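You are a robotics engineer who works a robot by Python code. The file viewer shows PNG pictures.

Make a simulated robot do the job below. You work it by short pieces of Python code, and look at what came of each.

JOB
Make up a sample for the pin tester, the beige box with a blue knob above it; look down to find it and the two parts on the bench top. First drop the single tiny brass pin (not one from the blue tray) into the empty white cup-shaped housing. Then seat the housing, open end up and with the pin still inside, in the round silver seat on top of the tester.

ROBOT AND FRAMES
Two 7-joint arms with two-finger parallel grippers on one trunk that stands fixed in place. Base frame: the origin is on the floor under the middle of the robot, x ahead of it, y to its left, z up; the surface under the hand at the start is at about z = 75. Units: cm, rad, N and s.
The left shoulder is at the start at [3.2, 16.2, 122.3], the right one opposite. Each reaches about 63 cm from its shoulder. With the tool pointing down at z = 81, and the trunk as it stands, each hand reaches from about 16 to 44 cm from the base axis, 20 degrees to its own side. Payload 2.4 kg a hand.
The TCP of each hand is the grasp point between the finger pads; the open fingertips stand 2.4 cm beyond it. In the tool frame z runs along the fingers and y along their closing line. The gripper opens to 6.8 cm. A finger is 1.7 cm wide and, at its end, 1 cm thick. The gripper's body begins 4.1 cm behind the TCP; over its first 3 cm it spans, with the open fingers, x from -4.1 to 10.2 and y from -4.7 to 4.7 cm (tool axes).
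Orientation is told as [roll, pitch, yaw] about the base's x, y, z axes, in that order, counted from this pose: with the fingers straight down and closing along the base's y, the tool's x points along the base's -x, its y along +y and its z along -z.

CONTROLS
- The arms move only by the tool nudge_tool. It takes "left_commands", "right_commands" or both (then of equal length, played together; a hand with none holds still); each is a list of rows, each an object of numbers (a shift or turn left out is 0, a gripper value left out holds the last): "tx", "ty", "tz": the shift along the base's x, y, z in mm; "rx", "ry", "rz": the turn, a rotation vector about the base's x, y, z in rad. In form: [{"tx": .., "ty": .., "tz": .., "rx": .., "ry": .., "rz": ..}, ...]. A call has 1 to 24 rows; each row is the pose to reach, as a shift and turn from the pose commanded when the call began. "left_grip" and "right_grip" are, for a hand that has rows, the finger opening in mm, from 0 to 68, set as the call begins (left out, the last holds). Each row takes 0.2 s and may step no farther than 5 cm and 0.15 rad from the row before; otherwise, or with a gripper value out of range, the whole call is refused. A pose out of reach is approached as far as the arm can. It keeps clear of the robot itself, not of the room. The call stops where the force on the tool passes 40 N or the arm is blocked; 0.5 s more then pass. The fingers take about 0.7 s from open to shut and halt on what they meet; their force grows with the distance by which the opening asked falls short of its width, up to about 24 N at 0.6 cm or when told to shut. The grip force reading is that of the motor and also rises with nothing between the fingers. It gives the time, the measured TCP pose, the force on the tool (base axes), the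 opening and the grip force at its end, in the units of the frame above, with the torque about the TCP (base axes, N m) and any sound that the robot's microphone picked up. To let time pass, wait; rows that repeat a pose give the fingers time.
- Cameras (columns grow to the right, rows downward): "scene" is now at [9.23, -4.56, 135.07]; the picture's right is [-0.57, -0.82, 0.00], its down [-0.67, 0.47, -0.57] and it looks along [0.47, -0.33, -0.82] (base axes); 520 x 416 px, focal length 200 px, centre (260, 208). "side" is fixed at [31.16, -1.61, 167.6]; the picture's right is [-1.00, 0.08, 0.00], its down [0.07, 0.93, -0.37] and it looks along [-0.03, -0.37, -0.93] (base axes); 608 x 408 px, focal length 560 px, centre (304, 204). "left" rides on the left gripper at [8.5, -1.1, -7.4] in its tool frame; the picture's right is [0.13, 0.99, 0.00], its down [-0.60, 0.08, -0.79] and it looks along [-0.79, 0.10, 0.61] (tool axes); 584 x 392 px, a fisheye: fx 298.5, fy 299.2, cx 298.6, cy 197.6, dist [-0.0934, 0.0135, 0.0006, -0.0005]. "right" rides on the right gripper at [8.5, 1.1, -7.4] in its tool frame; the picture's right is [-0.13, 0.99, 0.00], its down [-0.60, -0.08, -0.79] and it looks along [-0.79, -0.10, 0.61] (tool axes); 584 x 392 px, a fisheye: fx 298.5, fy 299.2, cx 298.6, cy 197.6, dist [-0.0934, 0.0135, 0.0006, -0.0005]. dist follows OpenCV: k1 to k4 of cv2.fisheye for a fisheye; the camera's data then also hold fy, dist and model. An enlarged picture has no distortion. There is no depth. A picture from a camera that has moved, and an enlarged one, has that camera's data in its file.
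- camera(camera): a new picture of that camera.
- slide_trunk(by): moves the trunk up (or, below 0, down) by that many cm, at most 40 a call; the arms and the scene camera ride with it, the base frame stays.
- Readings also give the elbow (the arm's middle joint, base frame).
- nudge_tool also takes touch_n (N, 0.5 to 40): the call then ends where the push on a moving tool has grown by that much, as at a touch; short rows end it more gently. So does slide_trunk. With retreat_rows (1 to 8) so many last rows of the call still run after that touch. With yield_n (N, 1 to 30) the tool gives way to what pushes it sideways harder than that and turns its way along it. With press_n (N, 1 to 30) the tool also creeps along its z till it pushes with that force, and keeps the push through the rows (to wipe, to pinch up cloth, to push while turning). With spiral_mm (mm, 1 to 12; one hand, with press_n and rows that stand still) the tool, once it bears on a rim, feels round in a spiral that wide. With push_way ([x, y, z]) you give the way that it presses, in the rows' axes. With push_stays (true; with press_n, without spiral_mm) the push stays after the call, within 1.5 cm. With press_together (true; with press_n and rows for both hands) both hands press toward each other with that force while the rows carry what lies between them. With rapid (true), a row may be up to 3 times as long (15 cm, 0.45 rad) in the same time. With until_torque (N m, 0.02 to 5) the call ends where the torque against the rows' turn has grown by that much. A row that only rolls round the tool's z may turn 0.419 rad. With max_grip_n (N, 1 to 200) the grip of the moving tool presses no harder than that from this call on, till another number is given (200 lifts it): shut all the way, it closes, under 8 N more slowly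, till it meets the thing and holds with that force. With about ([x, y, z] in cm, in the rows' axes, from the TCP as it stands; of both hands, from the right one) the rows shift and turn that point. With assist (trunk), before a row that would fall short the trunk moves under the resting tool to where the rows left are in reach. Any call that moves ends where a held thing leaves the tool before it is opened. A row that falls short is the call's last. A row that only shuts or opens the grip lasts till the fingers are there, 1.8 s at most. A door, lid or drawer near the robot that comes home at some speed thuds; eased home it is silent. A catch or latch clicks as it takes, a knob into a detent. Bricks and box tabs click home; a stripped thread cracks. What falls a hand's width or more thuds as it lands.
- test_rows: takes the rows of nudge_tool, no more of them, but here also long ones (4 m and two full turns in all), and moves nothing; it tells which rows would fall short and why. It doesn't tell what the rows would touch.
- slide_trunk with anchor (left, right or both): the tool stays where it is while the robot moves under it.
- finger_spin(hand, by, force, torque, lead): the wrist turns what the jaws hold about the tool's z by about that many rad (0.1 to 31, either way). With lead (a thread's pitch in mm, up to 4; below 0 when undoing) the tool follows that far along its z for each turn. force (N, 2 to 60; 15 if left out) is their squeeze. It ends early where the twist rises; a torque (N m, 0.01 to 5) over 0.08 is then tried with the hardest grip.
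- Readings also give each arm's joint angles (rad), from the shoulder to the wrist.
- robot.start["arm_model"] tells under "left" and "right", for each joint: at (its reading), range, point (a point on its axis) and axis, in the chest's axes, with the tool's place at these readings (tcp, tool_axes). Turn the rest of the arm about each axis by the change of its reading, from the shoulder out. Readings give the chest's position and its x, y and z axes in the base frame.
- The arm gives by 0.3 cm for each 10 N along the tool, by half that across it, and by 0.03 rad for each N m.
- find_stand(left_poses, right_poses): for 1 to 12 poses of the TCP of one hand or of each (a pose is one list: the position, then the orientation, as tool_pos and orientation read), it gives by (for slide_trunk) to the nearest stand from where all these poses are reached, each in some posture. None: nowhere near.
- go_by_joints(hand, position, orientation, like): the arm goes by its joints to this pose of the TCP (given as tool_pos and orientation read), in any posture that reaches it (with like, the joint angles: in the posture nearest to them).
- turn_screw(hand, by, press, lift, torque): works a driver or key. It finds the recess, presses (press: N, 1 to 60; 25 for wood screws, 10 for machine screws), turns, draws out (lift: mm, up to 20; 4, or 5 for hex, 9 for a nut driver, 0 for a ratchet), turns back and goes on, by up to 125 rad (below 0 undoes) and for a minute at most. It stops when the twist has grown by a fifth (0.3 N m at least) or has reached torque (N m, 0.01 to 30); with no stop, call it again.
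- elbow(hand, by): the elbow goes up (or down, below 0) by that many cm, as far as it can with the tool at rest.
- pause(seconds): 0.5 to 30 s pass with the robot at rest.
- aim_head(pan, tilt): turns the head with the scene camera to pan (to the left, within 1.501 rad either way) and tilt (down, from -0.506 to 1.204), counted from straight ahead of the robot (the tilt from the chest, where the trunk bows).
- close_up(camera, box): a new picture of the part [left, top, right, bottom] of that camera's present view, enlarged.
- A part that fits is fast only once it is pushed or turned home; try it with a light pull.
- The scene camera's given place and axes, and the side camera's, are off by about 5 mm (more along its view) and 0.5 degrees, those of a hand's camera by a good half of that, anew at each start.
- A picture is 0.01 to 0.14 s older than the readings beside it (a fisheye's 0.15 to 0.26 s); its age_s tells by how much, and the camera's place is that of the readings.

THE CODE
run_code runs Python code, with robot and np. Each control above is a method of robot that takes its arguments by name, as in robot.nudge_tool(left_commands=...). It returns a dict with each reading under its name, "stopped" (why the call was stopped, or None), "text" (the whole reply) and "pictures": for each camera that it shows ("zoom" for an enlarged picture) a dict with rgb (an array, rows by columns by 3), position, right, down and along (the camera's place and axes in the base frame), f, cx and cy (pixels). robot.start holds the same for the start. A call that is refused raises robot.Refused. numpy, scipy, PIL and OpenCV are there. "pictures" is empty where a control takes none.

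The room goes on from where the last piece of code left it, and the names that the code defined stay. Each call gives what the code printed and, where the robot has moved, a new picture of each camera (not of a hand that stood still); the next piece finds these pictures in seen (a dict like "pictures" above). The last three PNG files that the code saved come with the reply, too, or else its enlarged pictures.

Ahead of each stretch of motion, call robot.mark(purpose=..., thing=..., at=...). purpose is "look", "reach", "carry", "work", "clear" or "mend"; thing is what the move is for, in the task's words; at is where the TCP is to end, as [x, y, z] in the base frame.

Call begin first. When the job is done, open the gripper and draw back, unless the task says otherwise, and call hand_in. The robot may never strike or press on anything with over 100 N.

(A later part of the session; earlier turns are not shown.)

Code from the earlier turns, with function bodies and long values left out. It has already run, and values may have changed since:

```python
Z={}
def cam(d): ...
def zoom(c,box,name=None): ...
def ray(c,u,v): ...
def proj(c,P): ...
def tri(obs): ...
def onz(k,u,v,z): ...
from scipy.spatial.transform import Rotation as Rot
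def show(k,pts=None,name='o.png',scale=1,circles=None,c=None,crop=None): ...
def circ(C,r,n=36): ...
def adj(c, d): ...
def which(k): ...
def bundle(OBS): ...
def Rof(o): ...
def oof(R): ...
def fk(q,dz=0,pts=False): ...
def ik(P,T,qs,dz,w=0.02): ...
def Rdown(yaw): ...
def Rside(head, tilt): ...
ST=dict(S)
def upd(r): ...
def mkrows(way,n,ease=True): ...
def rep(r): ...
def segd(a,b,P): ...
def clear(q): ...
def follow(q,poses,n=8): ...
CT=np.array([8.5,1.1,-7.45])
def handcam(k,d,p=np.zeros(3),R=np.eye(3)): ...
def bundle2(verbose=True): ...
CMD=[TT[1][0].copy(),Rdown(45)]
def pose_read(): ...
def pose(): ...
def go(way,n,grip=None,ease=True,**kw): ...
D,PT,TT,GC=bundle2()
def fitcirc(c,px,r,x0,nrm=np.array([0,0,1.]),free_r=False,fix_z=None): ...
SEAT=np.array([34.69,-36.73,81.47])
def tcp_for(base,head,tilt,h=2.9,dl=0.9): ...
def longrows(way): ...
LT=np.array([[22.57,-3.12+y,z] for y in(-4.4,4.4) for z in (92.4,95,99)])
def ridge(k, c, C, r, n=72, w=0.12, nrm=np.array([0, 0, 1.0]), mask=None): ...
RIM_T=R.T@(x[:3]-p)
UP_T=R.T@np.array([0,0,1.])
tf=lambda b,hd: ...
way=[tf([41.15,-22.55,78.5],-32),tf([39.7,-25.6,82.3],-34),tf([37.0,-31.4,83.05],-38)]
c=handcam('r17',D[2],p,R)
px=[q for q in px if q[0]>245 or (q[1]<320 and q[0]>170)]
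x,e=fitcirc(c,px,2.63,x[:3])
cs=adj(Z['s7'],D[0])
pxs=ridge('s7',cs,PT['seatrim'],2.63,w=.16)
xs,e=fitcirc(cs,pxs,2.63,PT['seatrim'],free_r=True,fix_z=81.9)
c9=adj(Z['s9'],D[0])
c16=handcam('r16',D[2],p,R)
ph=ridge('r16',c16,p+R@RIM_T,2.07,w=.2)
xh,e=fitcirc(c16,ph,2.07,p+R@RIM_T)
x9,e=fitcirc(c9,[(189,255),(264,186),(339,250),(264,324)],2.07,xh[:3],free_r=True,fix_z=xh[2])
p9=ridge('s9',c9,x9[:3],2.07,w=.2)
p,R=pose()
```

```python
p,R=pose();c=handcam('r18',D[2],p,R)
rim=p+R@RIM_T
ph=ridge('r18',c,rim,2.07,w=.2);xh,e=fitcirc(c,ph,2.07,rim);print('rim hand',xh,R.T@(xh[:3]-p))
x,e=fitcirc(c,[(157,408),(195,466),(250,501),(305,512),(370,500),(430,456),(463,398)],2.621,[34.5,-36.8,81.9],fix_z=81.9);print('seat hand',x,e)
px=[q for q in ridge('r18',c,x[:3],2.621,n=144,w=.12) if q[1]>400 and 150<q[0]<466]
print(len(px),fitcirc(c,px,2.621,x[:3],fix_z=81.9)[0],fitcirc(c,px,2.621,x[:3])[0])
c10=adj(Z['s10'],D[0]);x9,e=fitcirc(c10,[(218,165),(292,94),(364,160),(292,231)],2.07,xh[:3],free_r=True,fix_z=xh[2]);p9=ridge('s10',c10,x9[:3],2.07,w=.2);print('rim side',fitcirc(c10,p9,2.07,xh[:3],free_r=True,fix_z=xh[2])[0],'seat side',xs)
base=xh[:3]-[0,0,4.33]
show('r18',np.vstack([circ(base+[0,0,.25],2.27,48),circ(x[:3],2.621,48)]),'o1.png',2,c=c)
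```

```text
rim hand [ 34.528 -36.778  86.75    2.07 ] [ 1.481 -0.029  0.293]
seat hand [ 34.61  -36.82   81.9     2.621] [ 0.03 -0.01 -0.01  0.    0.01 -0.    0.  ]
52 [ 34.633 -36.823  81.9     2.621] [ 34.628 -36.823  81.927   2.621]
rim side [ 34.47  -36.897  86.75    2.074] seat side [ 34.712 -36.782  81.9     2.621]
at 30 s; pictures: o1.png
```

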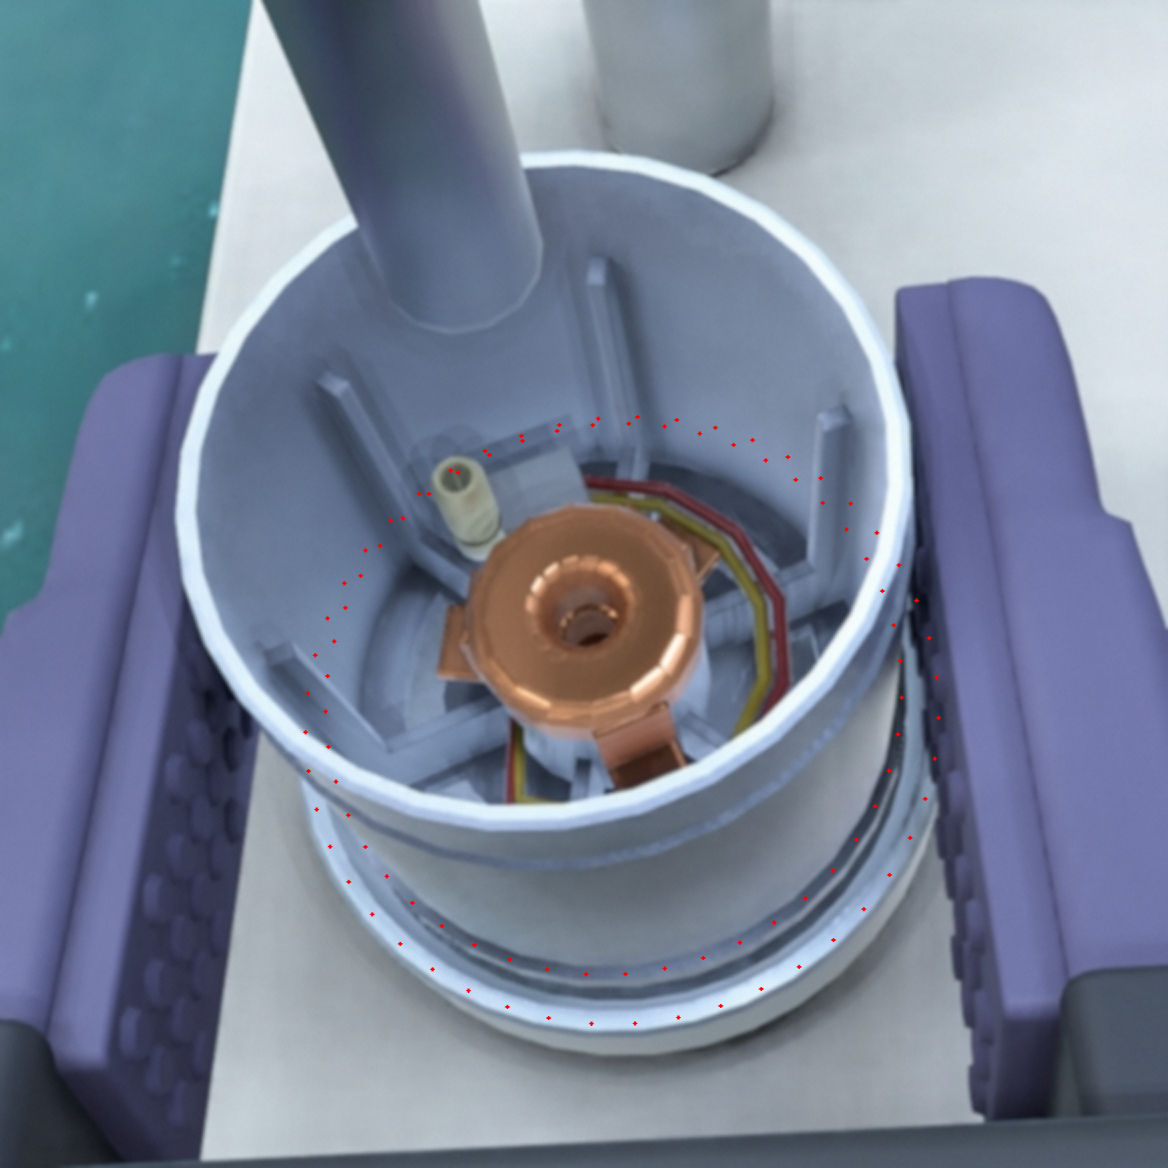

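```python
rows=[dict(tx=1.3,ty=0,tz=-2),dict(tx=1.3,ty=0,tz=-4.5),dict(tx=1.3,ty=0,tz=-6.5)]+[dict(tx=1.3,ty=0,tz=-z) for z in np.arange(7.8,16.1,1.0)]
r=upd(robot.nudge_tool(right_commands=rows,touch_n=2.5));rep(r);print(r['right_ft_torque'],r['text'][-250:])
zoom('right',[215,95,385,265],'r19')
zoom('side',[225,155,315,230],'s11')
zoom('left',[15,125,75,180],'l9')
```

```text
stopped stopped in row 9 (right hand): the force on the tool changed by as much as was asked; the commanded pose now lies on the row's line, as far along as the tool got | pos [34.11, -36.48, 84.44] ori [-0.006, 1.222, 2.474] F [-1.9, 2.0, 0.9] w 4.39 gf 11.6 q [1.508, 1.503, -2.131, 2.271, -0.251, -1.412, -1.044] elbow [8.48, -39.99, 102.92]
[0.02, 0.01, 0.0] -0.1403], [0.0, 1.0, 0.0019], [0.1403, -0.0019, 0.9901]]
head pan, tilt: [-0.611, 0.962]
stopped in row 9 (right hand): the force on the tool changed by as much as was asked; the commanded pose now lies on the row's line, as far along as the tool got
at 32 s; pictures: scene, right, side, 093_zoom.png, 094_zoom.png, 095_zoom.png
```

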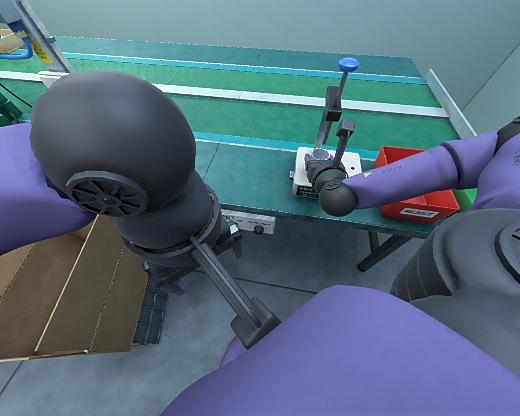

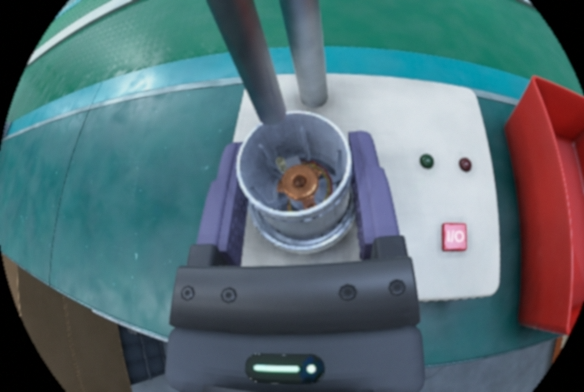

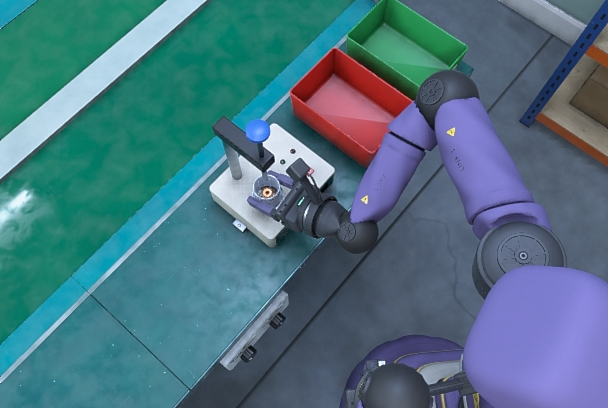

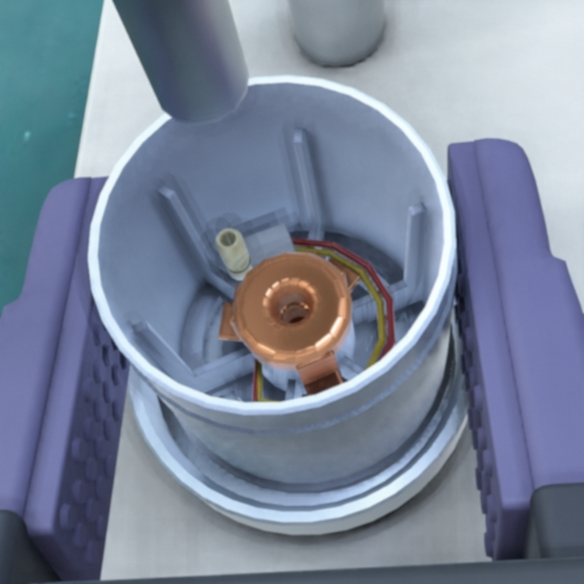

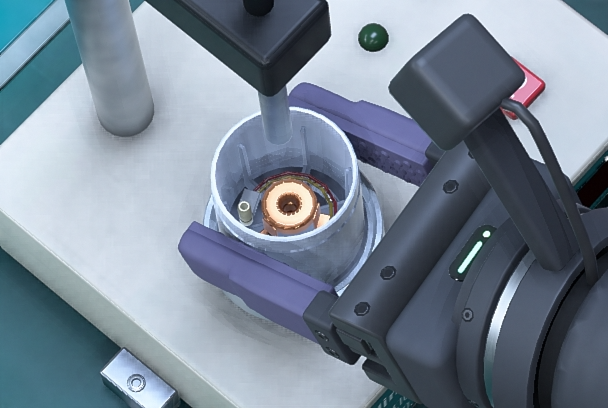

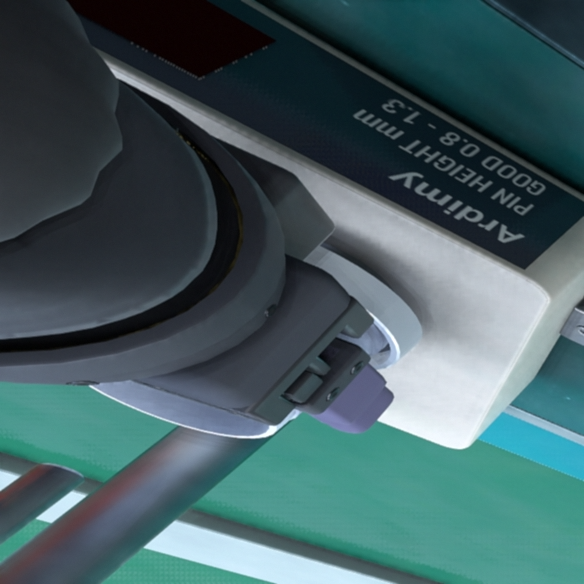

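```python
p,R=pose_read()[0],CMD[1];c=handcam('r19',D[2],p,R)
rim=p+R@RIM_T
ph=ridge('r19',c,rim,2.07,w=.2);xh,e=fitcirc(c,ph,2.07,rim);print('rim hand',xh,R.T@(xh[:3]-p))
x,e=fitcirc(c,[(139,402),(175,465),(240,506),(300,516),(370,503),(430,458),(463,398)],2.621,[34.5,-36.8,81.9]);print('seat hand',x,e)
px=[q for q in ridge('r19',c,x[:3],2.621,n=144,w=.12) if q[1]>385 and 132<q[0]<466]
x,e=fitcirc(c,px,2.621,x[:3]);print(len(px),x,e.std(),'rim-seatrim',xh[:3]-x[:3])
c11=adj(Z['s11'],D[0]);x9,e=fitcirc(c11,[(212,175),(285,106),(357,172),(285,241)],2.07,xh[:3],free_r=True,fix_z=85.75);p9=ridge('s11',c11,x9[:3],2.07,w=.2);print('rim side',fitcirc(c11,p9,2.07,xh[:3],free_r=True,fix_z=85.75)[0],'seat side',xs)
zoom('right',[245,190,365,265],'r20')
```

```text
rim hand [ 34.748 -36.941  85.727   2.07 ] [ 1.478 -0.03   0.299]
seat hand [ 34.687 -36.823  81.885   2.621] [ 0.01  0.   -0.01 -0.01  0.03  0.01 -0.01]
55 [ 34.72  -36.796  81.806   2.621] 0.009228056393054197 rim-seatrim [ 0.029 -0.145  3.921]
rim side [ 34.731 -36.895  85.75    2.071] seat side [ 34.712 -36.782  81.9     2.621]
at 32 s; pictures: 097_zoom.png
```

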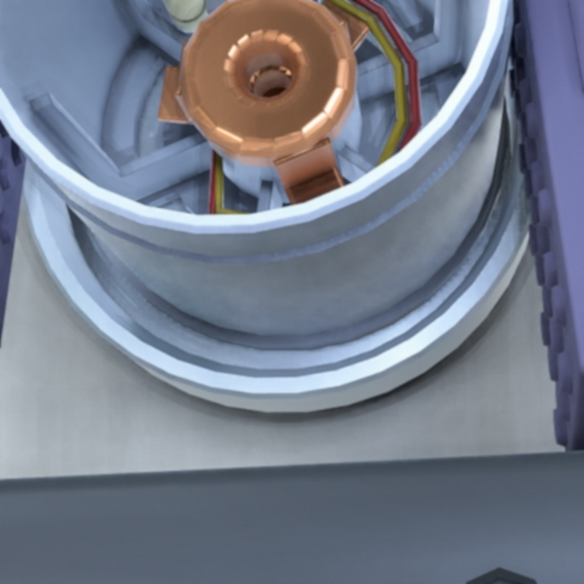

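```python
CMD[0]=np.array([34.03,-36.42,84.42]);p,R=pose()
hh=np.array([np.cos(np.radians(-38)),np.sin(np.radians(-38)),0])
for end in [([33.0,-25.0,87.0],Rside(-32,66)),([32.5,-26.0,87.5],Rside(-35,66)),([34.0,-24.0,88.0],Rside(-32,62))]:
    way=[(p-hh*2.6+[0,0,.4],R),(p-hh*4.8+[0.1,0.4,1.0],R),end]
    follow(np.array(ST['right_joint angles']),way)
    print(robot.test_rows(right_commands=mkrows(way,12))['text'],[round(np.linalg.norm(LT-(np.array(P)-T[:,2]*16.7),axis=1).min(),1) for P,T in way])
    rows=mkrows(way,12);hc=np.array([34.73,-36.9])
    dm=[]
    for rw in rows:
        P=p+np.array([rw['tx'],rw['ty'],rw['tz']])/10;T=Rot.from_rotvec([rw['rx'],rw['ry'],rw['rz']]).as_matrix()@R
        F=np.array([[a,b,c_] for a in(-.9,.9) for b in(-4.2,-3.2,3.2,4.2) for c_ in np.linspace(-4,2.4,12)])@T.T+P
        dm.append(round(np.linalg.norm(F[:,:2]-hc,axis=1).min()-2.2,2))
    print(dm)
```

```text
[ 32.  -34.8  84.8] [ 1.49  1.53 -2.15  2.37 -0.28 -1.5  -1.05] err 0.0 clear 12.6 14.2 elbow [  8.3 -39.9 102.7]
[ 30.3 -33.1  85.4] [ 1.47  1.52 -2.17  2.48 -0.31 -1.61 -1.05] err 0.0 clear 14.5 15.8 elbow [  8.4 -39.9 102.6]
[ 33. -25.  87.] [ 0.04  0.77 -0.38  2.49 -0.45 -1.61 -1.96] err 1.21 clear 15.7 19.3 elbow [  6.2 -32.   86.8]
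right hand would fall short: row 7, 8, 9, 10, 11, 12 (row 7: joint 4 at its end (1 is at the shoulder); short by 1.0 cm and 0.017 rad; the last pose is in reach with the trunk moved by 5.0 cm; with assist the robot looks for a place from which the rows are in reach) [np.float64(18.0), np.float64(16.6), np.float64(9.8)]
[np.float64(0.91), np.float64(0.9), np.float64(1.1), np.float64(1.77), np.float64(2.13), np.float64(2.25), np.float64(2.59), np.float64(3.05), np.float64(3.44), np.float64(3.95), np.float64(4.51), np.float64(5.01)]
[ 32.  -34.8  84.8] [ 1.49  1.53 -2.15  2.37 -0.28 -1.5  -1.05] err 0.0 clear 12.6 14.2 elbow [  8.3 -39.9 102.7]
[ 30.3 -33.1  85.4] [ 1.47  1.52 -2.17  2.48 -0.31 -1.61 -1.05] err 0.0 clear 14.5 15.8 elbow [  8.4 -39.9 102.6]
[ 32.5 -26.   87.5] [ 0.03  0.74 -0.34  2.49 -0.46 -1.65 -1.99] err 1.5 clear 15.8 19.0 elbow [  6.  -31.5  86.4]
right hand would fall short: row 7, 8, 9, 10, 11, 12 (row 7: joint 4 at its end (1 is at the shoulder); short by 0.6 cm and 0.0 rad; the last pose is in reach with the trunk moved by 5.0 cm; with assist the robot looks for a place from which the rows are in reach) [np.float64(18.0), np.float64(16.6), np.float64(10.1)]
[np.float64(0.91), np.float64(0.91), np.float64(1.04), np.float64(1.58), np.float64(2.14), np.float64(2.18), np.float64(2.43), np.float64(2.83), np.float64(3.19), np.float64(3.55), np.float64(3.95), np.float64(4.31)]
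[ 32.  -34.8  84.8] [ 1.49  1.53 -2.15  2.37 -0.28 -1.5  -1.05] err 0.0 clear 12.6 14.2 elbow [  8.3 -39.9 102.7]
[ 30.3 -33.1  85.4] [ 1.47  1.52 -2.17  2.48 -0.31 -1.61 -1.05] err 0.0 clear 14.5 15.8 elbow [  8.4 -39.9 102.6]
[ 34. -24.  88.] [ 0.07  0.34 -0.16  2.49 -0.46 -1.58 -2.44] err 1.24 clear 15.8 19.3 elbow [  6.5 -23.6  82. ]
right hand would fall short: row 6, 7, 8, 9, 10, 11, 12 (row 6: joint 4 at its end (1 is at the shoulder); short by 0.5 cm and 0.0 rad; the last pose is in reach with the trunk moved by 5.0 cm; with assist the robot looks for a place from which the rows are in reach) [np.float64(18.0), np.float64(16.6), np.float64(8.8)]
[np.float64(0.91), np.float64(0.9), np.float64(1.21), np.float64(2.01), np.float64(2.15), np.float64(2.39), np.float64(2.87), np.float64(3.32), np.float64(3.85), np.float64(4.5), np.float64(5.2), np.float64(5.83)]
at 32 s; pictures: scene, side
```

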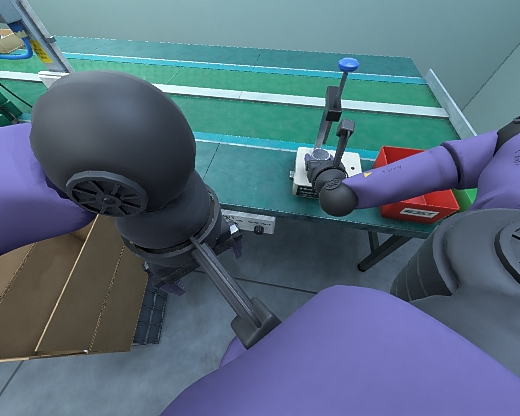

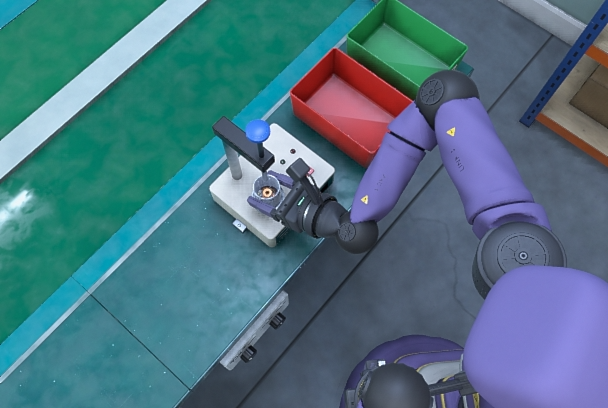

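```python
for mid,end in [([33.8,-29.2,85.4],([37.5,-23.8,86.2],Rside(-32,70)))]:
    way=[(p-hh*2.6+[0,0,.3],R),(p-hh*4.4+[0.15,0.3,0.5],R),(mid,R),end]
    follow(np.array(ST['right_joint angles']),way)
    rows=mkrows(way,13)
    print(robot.test_rows(right_commands=rows)['text'],[round(np.linalg.norm(LT-(np.array(P)-T[:,2]*16.7),axis=1).min(),1) for P,T in way])
    dm=[]
    for rw in mkrows(way,40):
        P=p+np.array([rw['tx'],rw['ty'],rw['tz']])/10;T=Rot.from_rotvec([rw['rx'],rw['ry'],rw['rz']]).as_matrix()@R
        F=np.array([[a,b,c_] for a in(-.9,.9) for b in(-4.2,-3.2,3.2,4.2) for c_ in np.linspace(-4,2.4,12)])@T.T+P
        dm.append(float(round(np.linalg.norm(F[:,:2]-hc,axis=1).min()-2.2,2)))
    print(dm)
    print(np.round([[r[k] for k in r] for r in rows],1))
```

```text
[ 32.  -34.8  84.7] [ 1.49  1.52 -2.15  2.37 -0.29 -1.5  -1.04] err 0.0 clear 12.6 14.2 elbow [  8.4 -39.9 102.7]
[ 30.7 -33.4  84.9] [ 1.46  1.51 -2.17  2.44 -0.31 -1.59 -1.04] err 0.0 clear 14.4 15.4 elbow [  8.7 -39.8 102.5]
[ 33.8 -29.2  85.4] [ 1.48  1.25 -2.1   2.41 -0.15 -1.78 -1.03] err 0.0 clear 11.4 11.4 elbow [ 14.6 -38.1 101.3]
[ 37.5 -23.8  86.2] [ 1.51  1.03 -2.02  2.34 -0.05 -1.82 -1.08] err 0.0 clear 8.8 8.8 elbow [ 19.4 -35.3 100.8]
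every row is in reach [np.float64(18.0), np.float64(16.9), np.float64(12.1), np.float64(8.1)]
[0.93, 0.91, 0.9, 0.89, 0.89, 0.89, 0.92, 1.0, 1.14, 1.34, 1.61, 1.79, 1.8, 1.7, 1.54, 1.34, 1.14, 0.96, 0.86, 0.83, 0.75, 0.8, 0.97, 1.23, 1.53, 1.86, 2.22, 2.59, 2.97, 3.35, 3.73, 4.1, 4.47, 4.81, 5.14, 5.45, 5.73, 5.99, 6.22, 6.42]
[[ -6.    4.    0.9   0.    0.    0. ]
 [-13.8  10.    2.    0.    0.    0. ]
 [-22.8  18.1   3.3   0.    0.    0. ]
 [-32.8  28.4   4.8   0.    0.    0. ]
 [-29.9  40.1   6.2   0.    0.    0. ]
 [-19.7  52.7   7.6   0.    0.    0. ]
 [ -7.4  65.8   9.    0.    0.    0. ]
 [  2.3  78.6  10.6  -0.   -0.    0. ]
 [ 10.8  90.9  12.3  -0.   -0.    0. ]
 [ 18.6 102.2  14.   -0.   -0.    0. ]
 [ 25.3 112.1  15.5  -0.   -0.    0.1]
 [ 30.8 120.3  16.8  -0.   -0.    0.1]
 [ 34.7 126.2  17.8  -0.   -0.    0.1]]
at 32 s; pictures: scene, side
```

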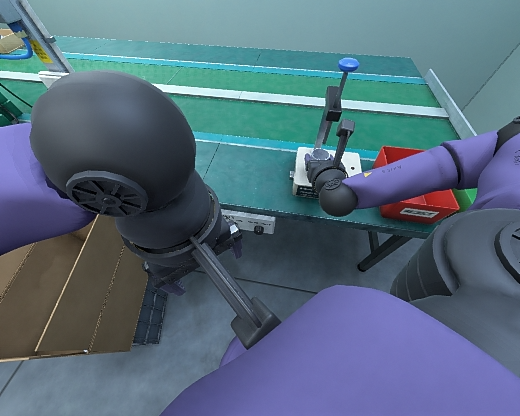

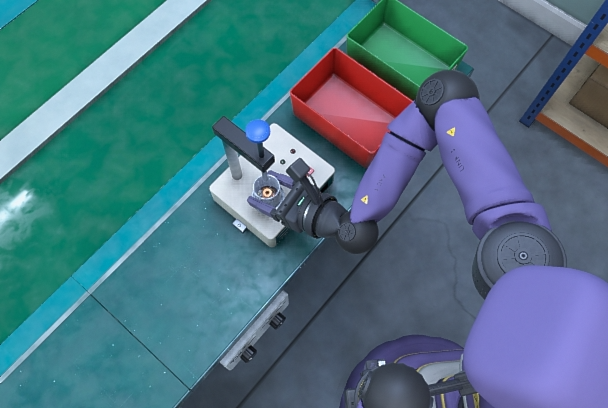

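```python
way=[(p-hh*2.6+[0,0,.2],R),(p-hh*4.7+[0.1,0.25,0.3],R),([31.7,-30.9,84.9],R),([34.2,-27.3,85.4],R),([37.7,-23.2,86.2],Rside(-32,70))]
rows=mkrows(way,15);t=robot.test_rows(right_commands=rows)['text'];print(t)
dm=[]
for rw in mkrows(way,40):
    P=p+np.array([rw['tx'],rw['ty'],rw['tz']])/10;T=Rot.from_rotvec([rw['rx'],rw['ry'],rw['rz']]).as_matrix()@R
    F=np.array([[a,b,c_] for a in(-.9,.9) for b in(-4.2,-3.2,3.2,4.2) for c_ in np.linspace(-4,2.4,12)])@T.T+P
    dm.append(float(round(np.linalg.norm(F[:,:2]-hc,axis=1).min()-2.2,2)))
print(dm)
assert 'every row' in t
robot.mark(purpose='clear',thing='white cup-shaped housing',at=[37.7,-23.2,86.2])
r=upd(robot.nudge_tool(right_commands=[dict(tz=0)],right_grip=64));rep(r)
if not r['stopped'] and r['right_grip_width']>6:
    r=go(way,15)
zoom('side',[232,160,304,220],'s12')
zoom('scene',[295,140,340,185],'c13')
zoom('right',[440,60,570,200],'r21')
```

```text
every row is in reach
[0.94, 0.92, 0.92, 0.91, 0.91, 0.91, 0.95, 1.05, 1.2, 1.42, 1.71, 2.04, 2.07, 1.94, 1.73, 1.52, 1.37, 1.34, 1.4, 1.44, 1.5, 1.62, 1.81, 2.05, 2.34, 2.65, 2.99, 3.34, 3.7, 4.06, 4.42, 4.77, 5.12, 5.46, 5.78, 6.08, 6.37, 6.62, 6.85, 7.05]
stopped None | pos [34.11, -36.52, 84.44] ori [-0.005, 1.219, 2.473] F [0.0, -0.6, 0.4] w 6.4 gf 0.0 q [1.508, 1.504, -2.129, 2.272, -0.25, -1.412, -1.045] elbow [8.48, -39.99, 102.92]
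stopped None | pos [37.78, -23.16, 86.15] ori [0.007, 1.219, 2.584] F [0.3, 0.3, -0.1] w 6.4 gf 0.1 q [1.461, 0.99, -1.97, 2.337, -0.047, -1.862, -1.096] elbow [19.57, -34.84, 100.07]
at 37 s; pictures: scene, right, side, 107_zoom.png, 108_zoom.png, 109_zoom.png
```

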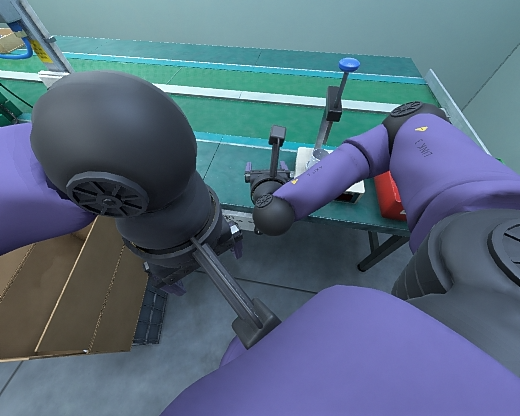

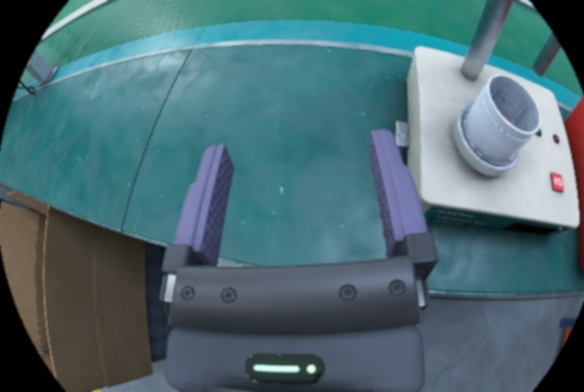

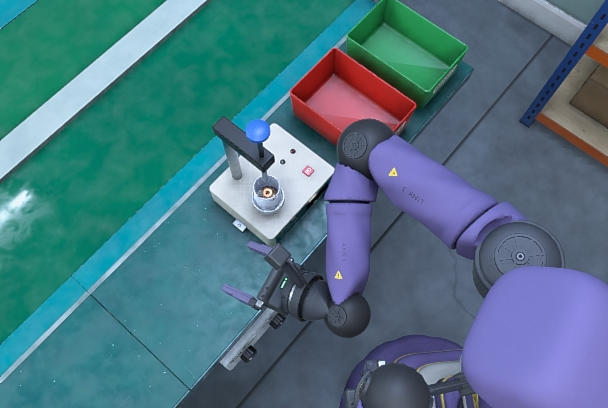

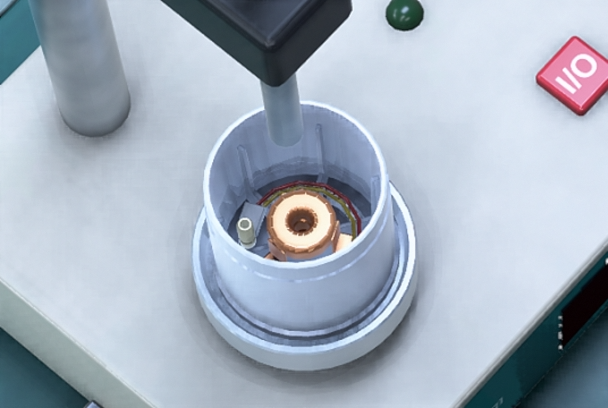

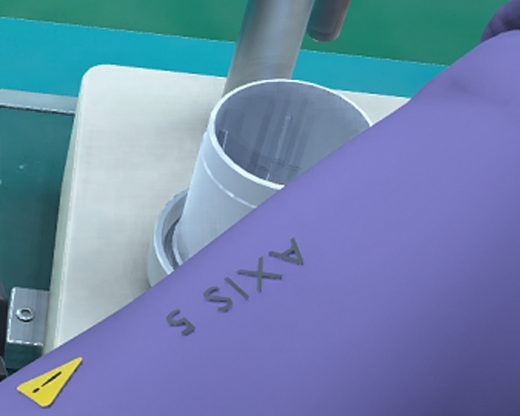

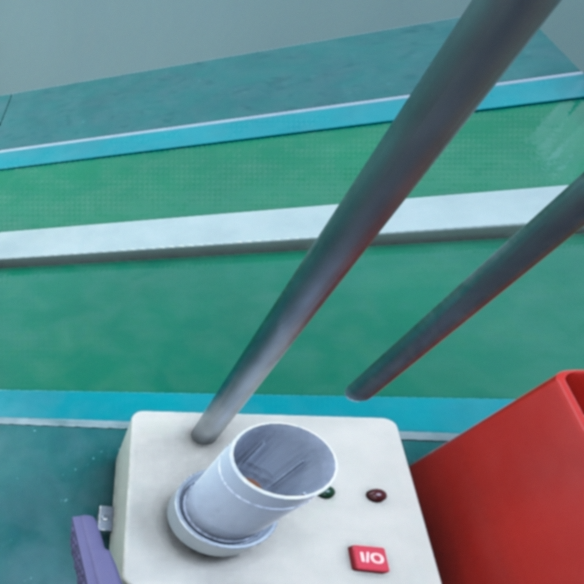

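```python
c12=adj(Z['s12'],D[0]);p12=ridge('s12',c12,[34.73,-36.88,85.75],2.07,w=.22)
x,e=fitcirc(c12,p12,2.07,[34.73,-36.88,85.75],free_r=True,fix_z=85.75);print('rim',x,e.std(),'offset to seat',x[:2]-xs[:2])
zoom('left',[10,115,90,195],'l10')
```

```text
rim [ 34.672 -36.873  85.75    2.075] 0.01455305408565345 offset to seat [-0.04  -0.091]
at 37 s; pictures: 111_zoom.png
```

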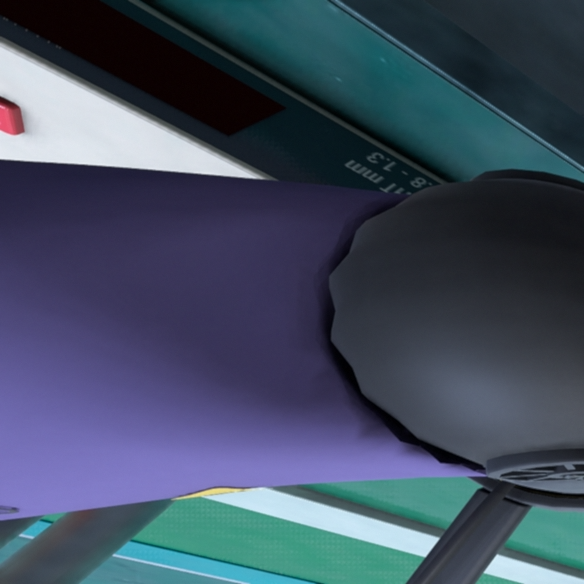

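Request:
hand_in()

```text
Handed in.
```

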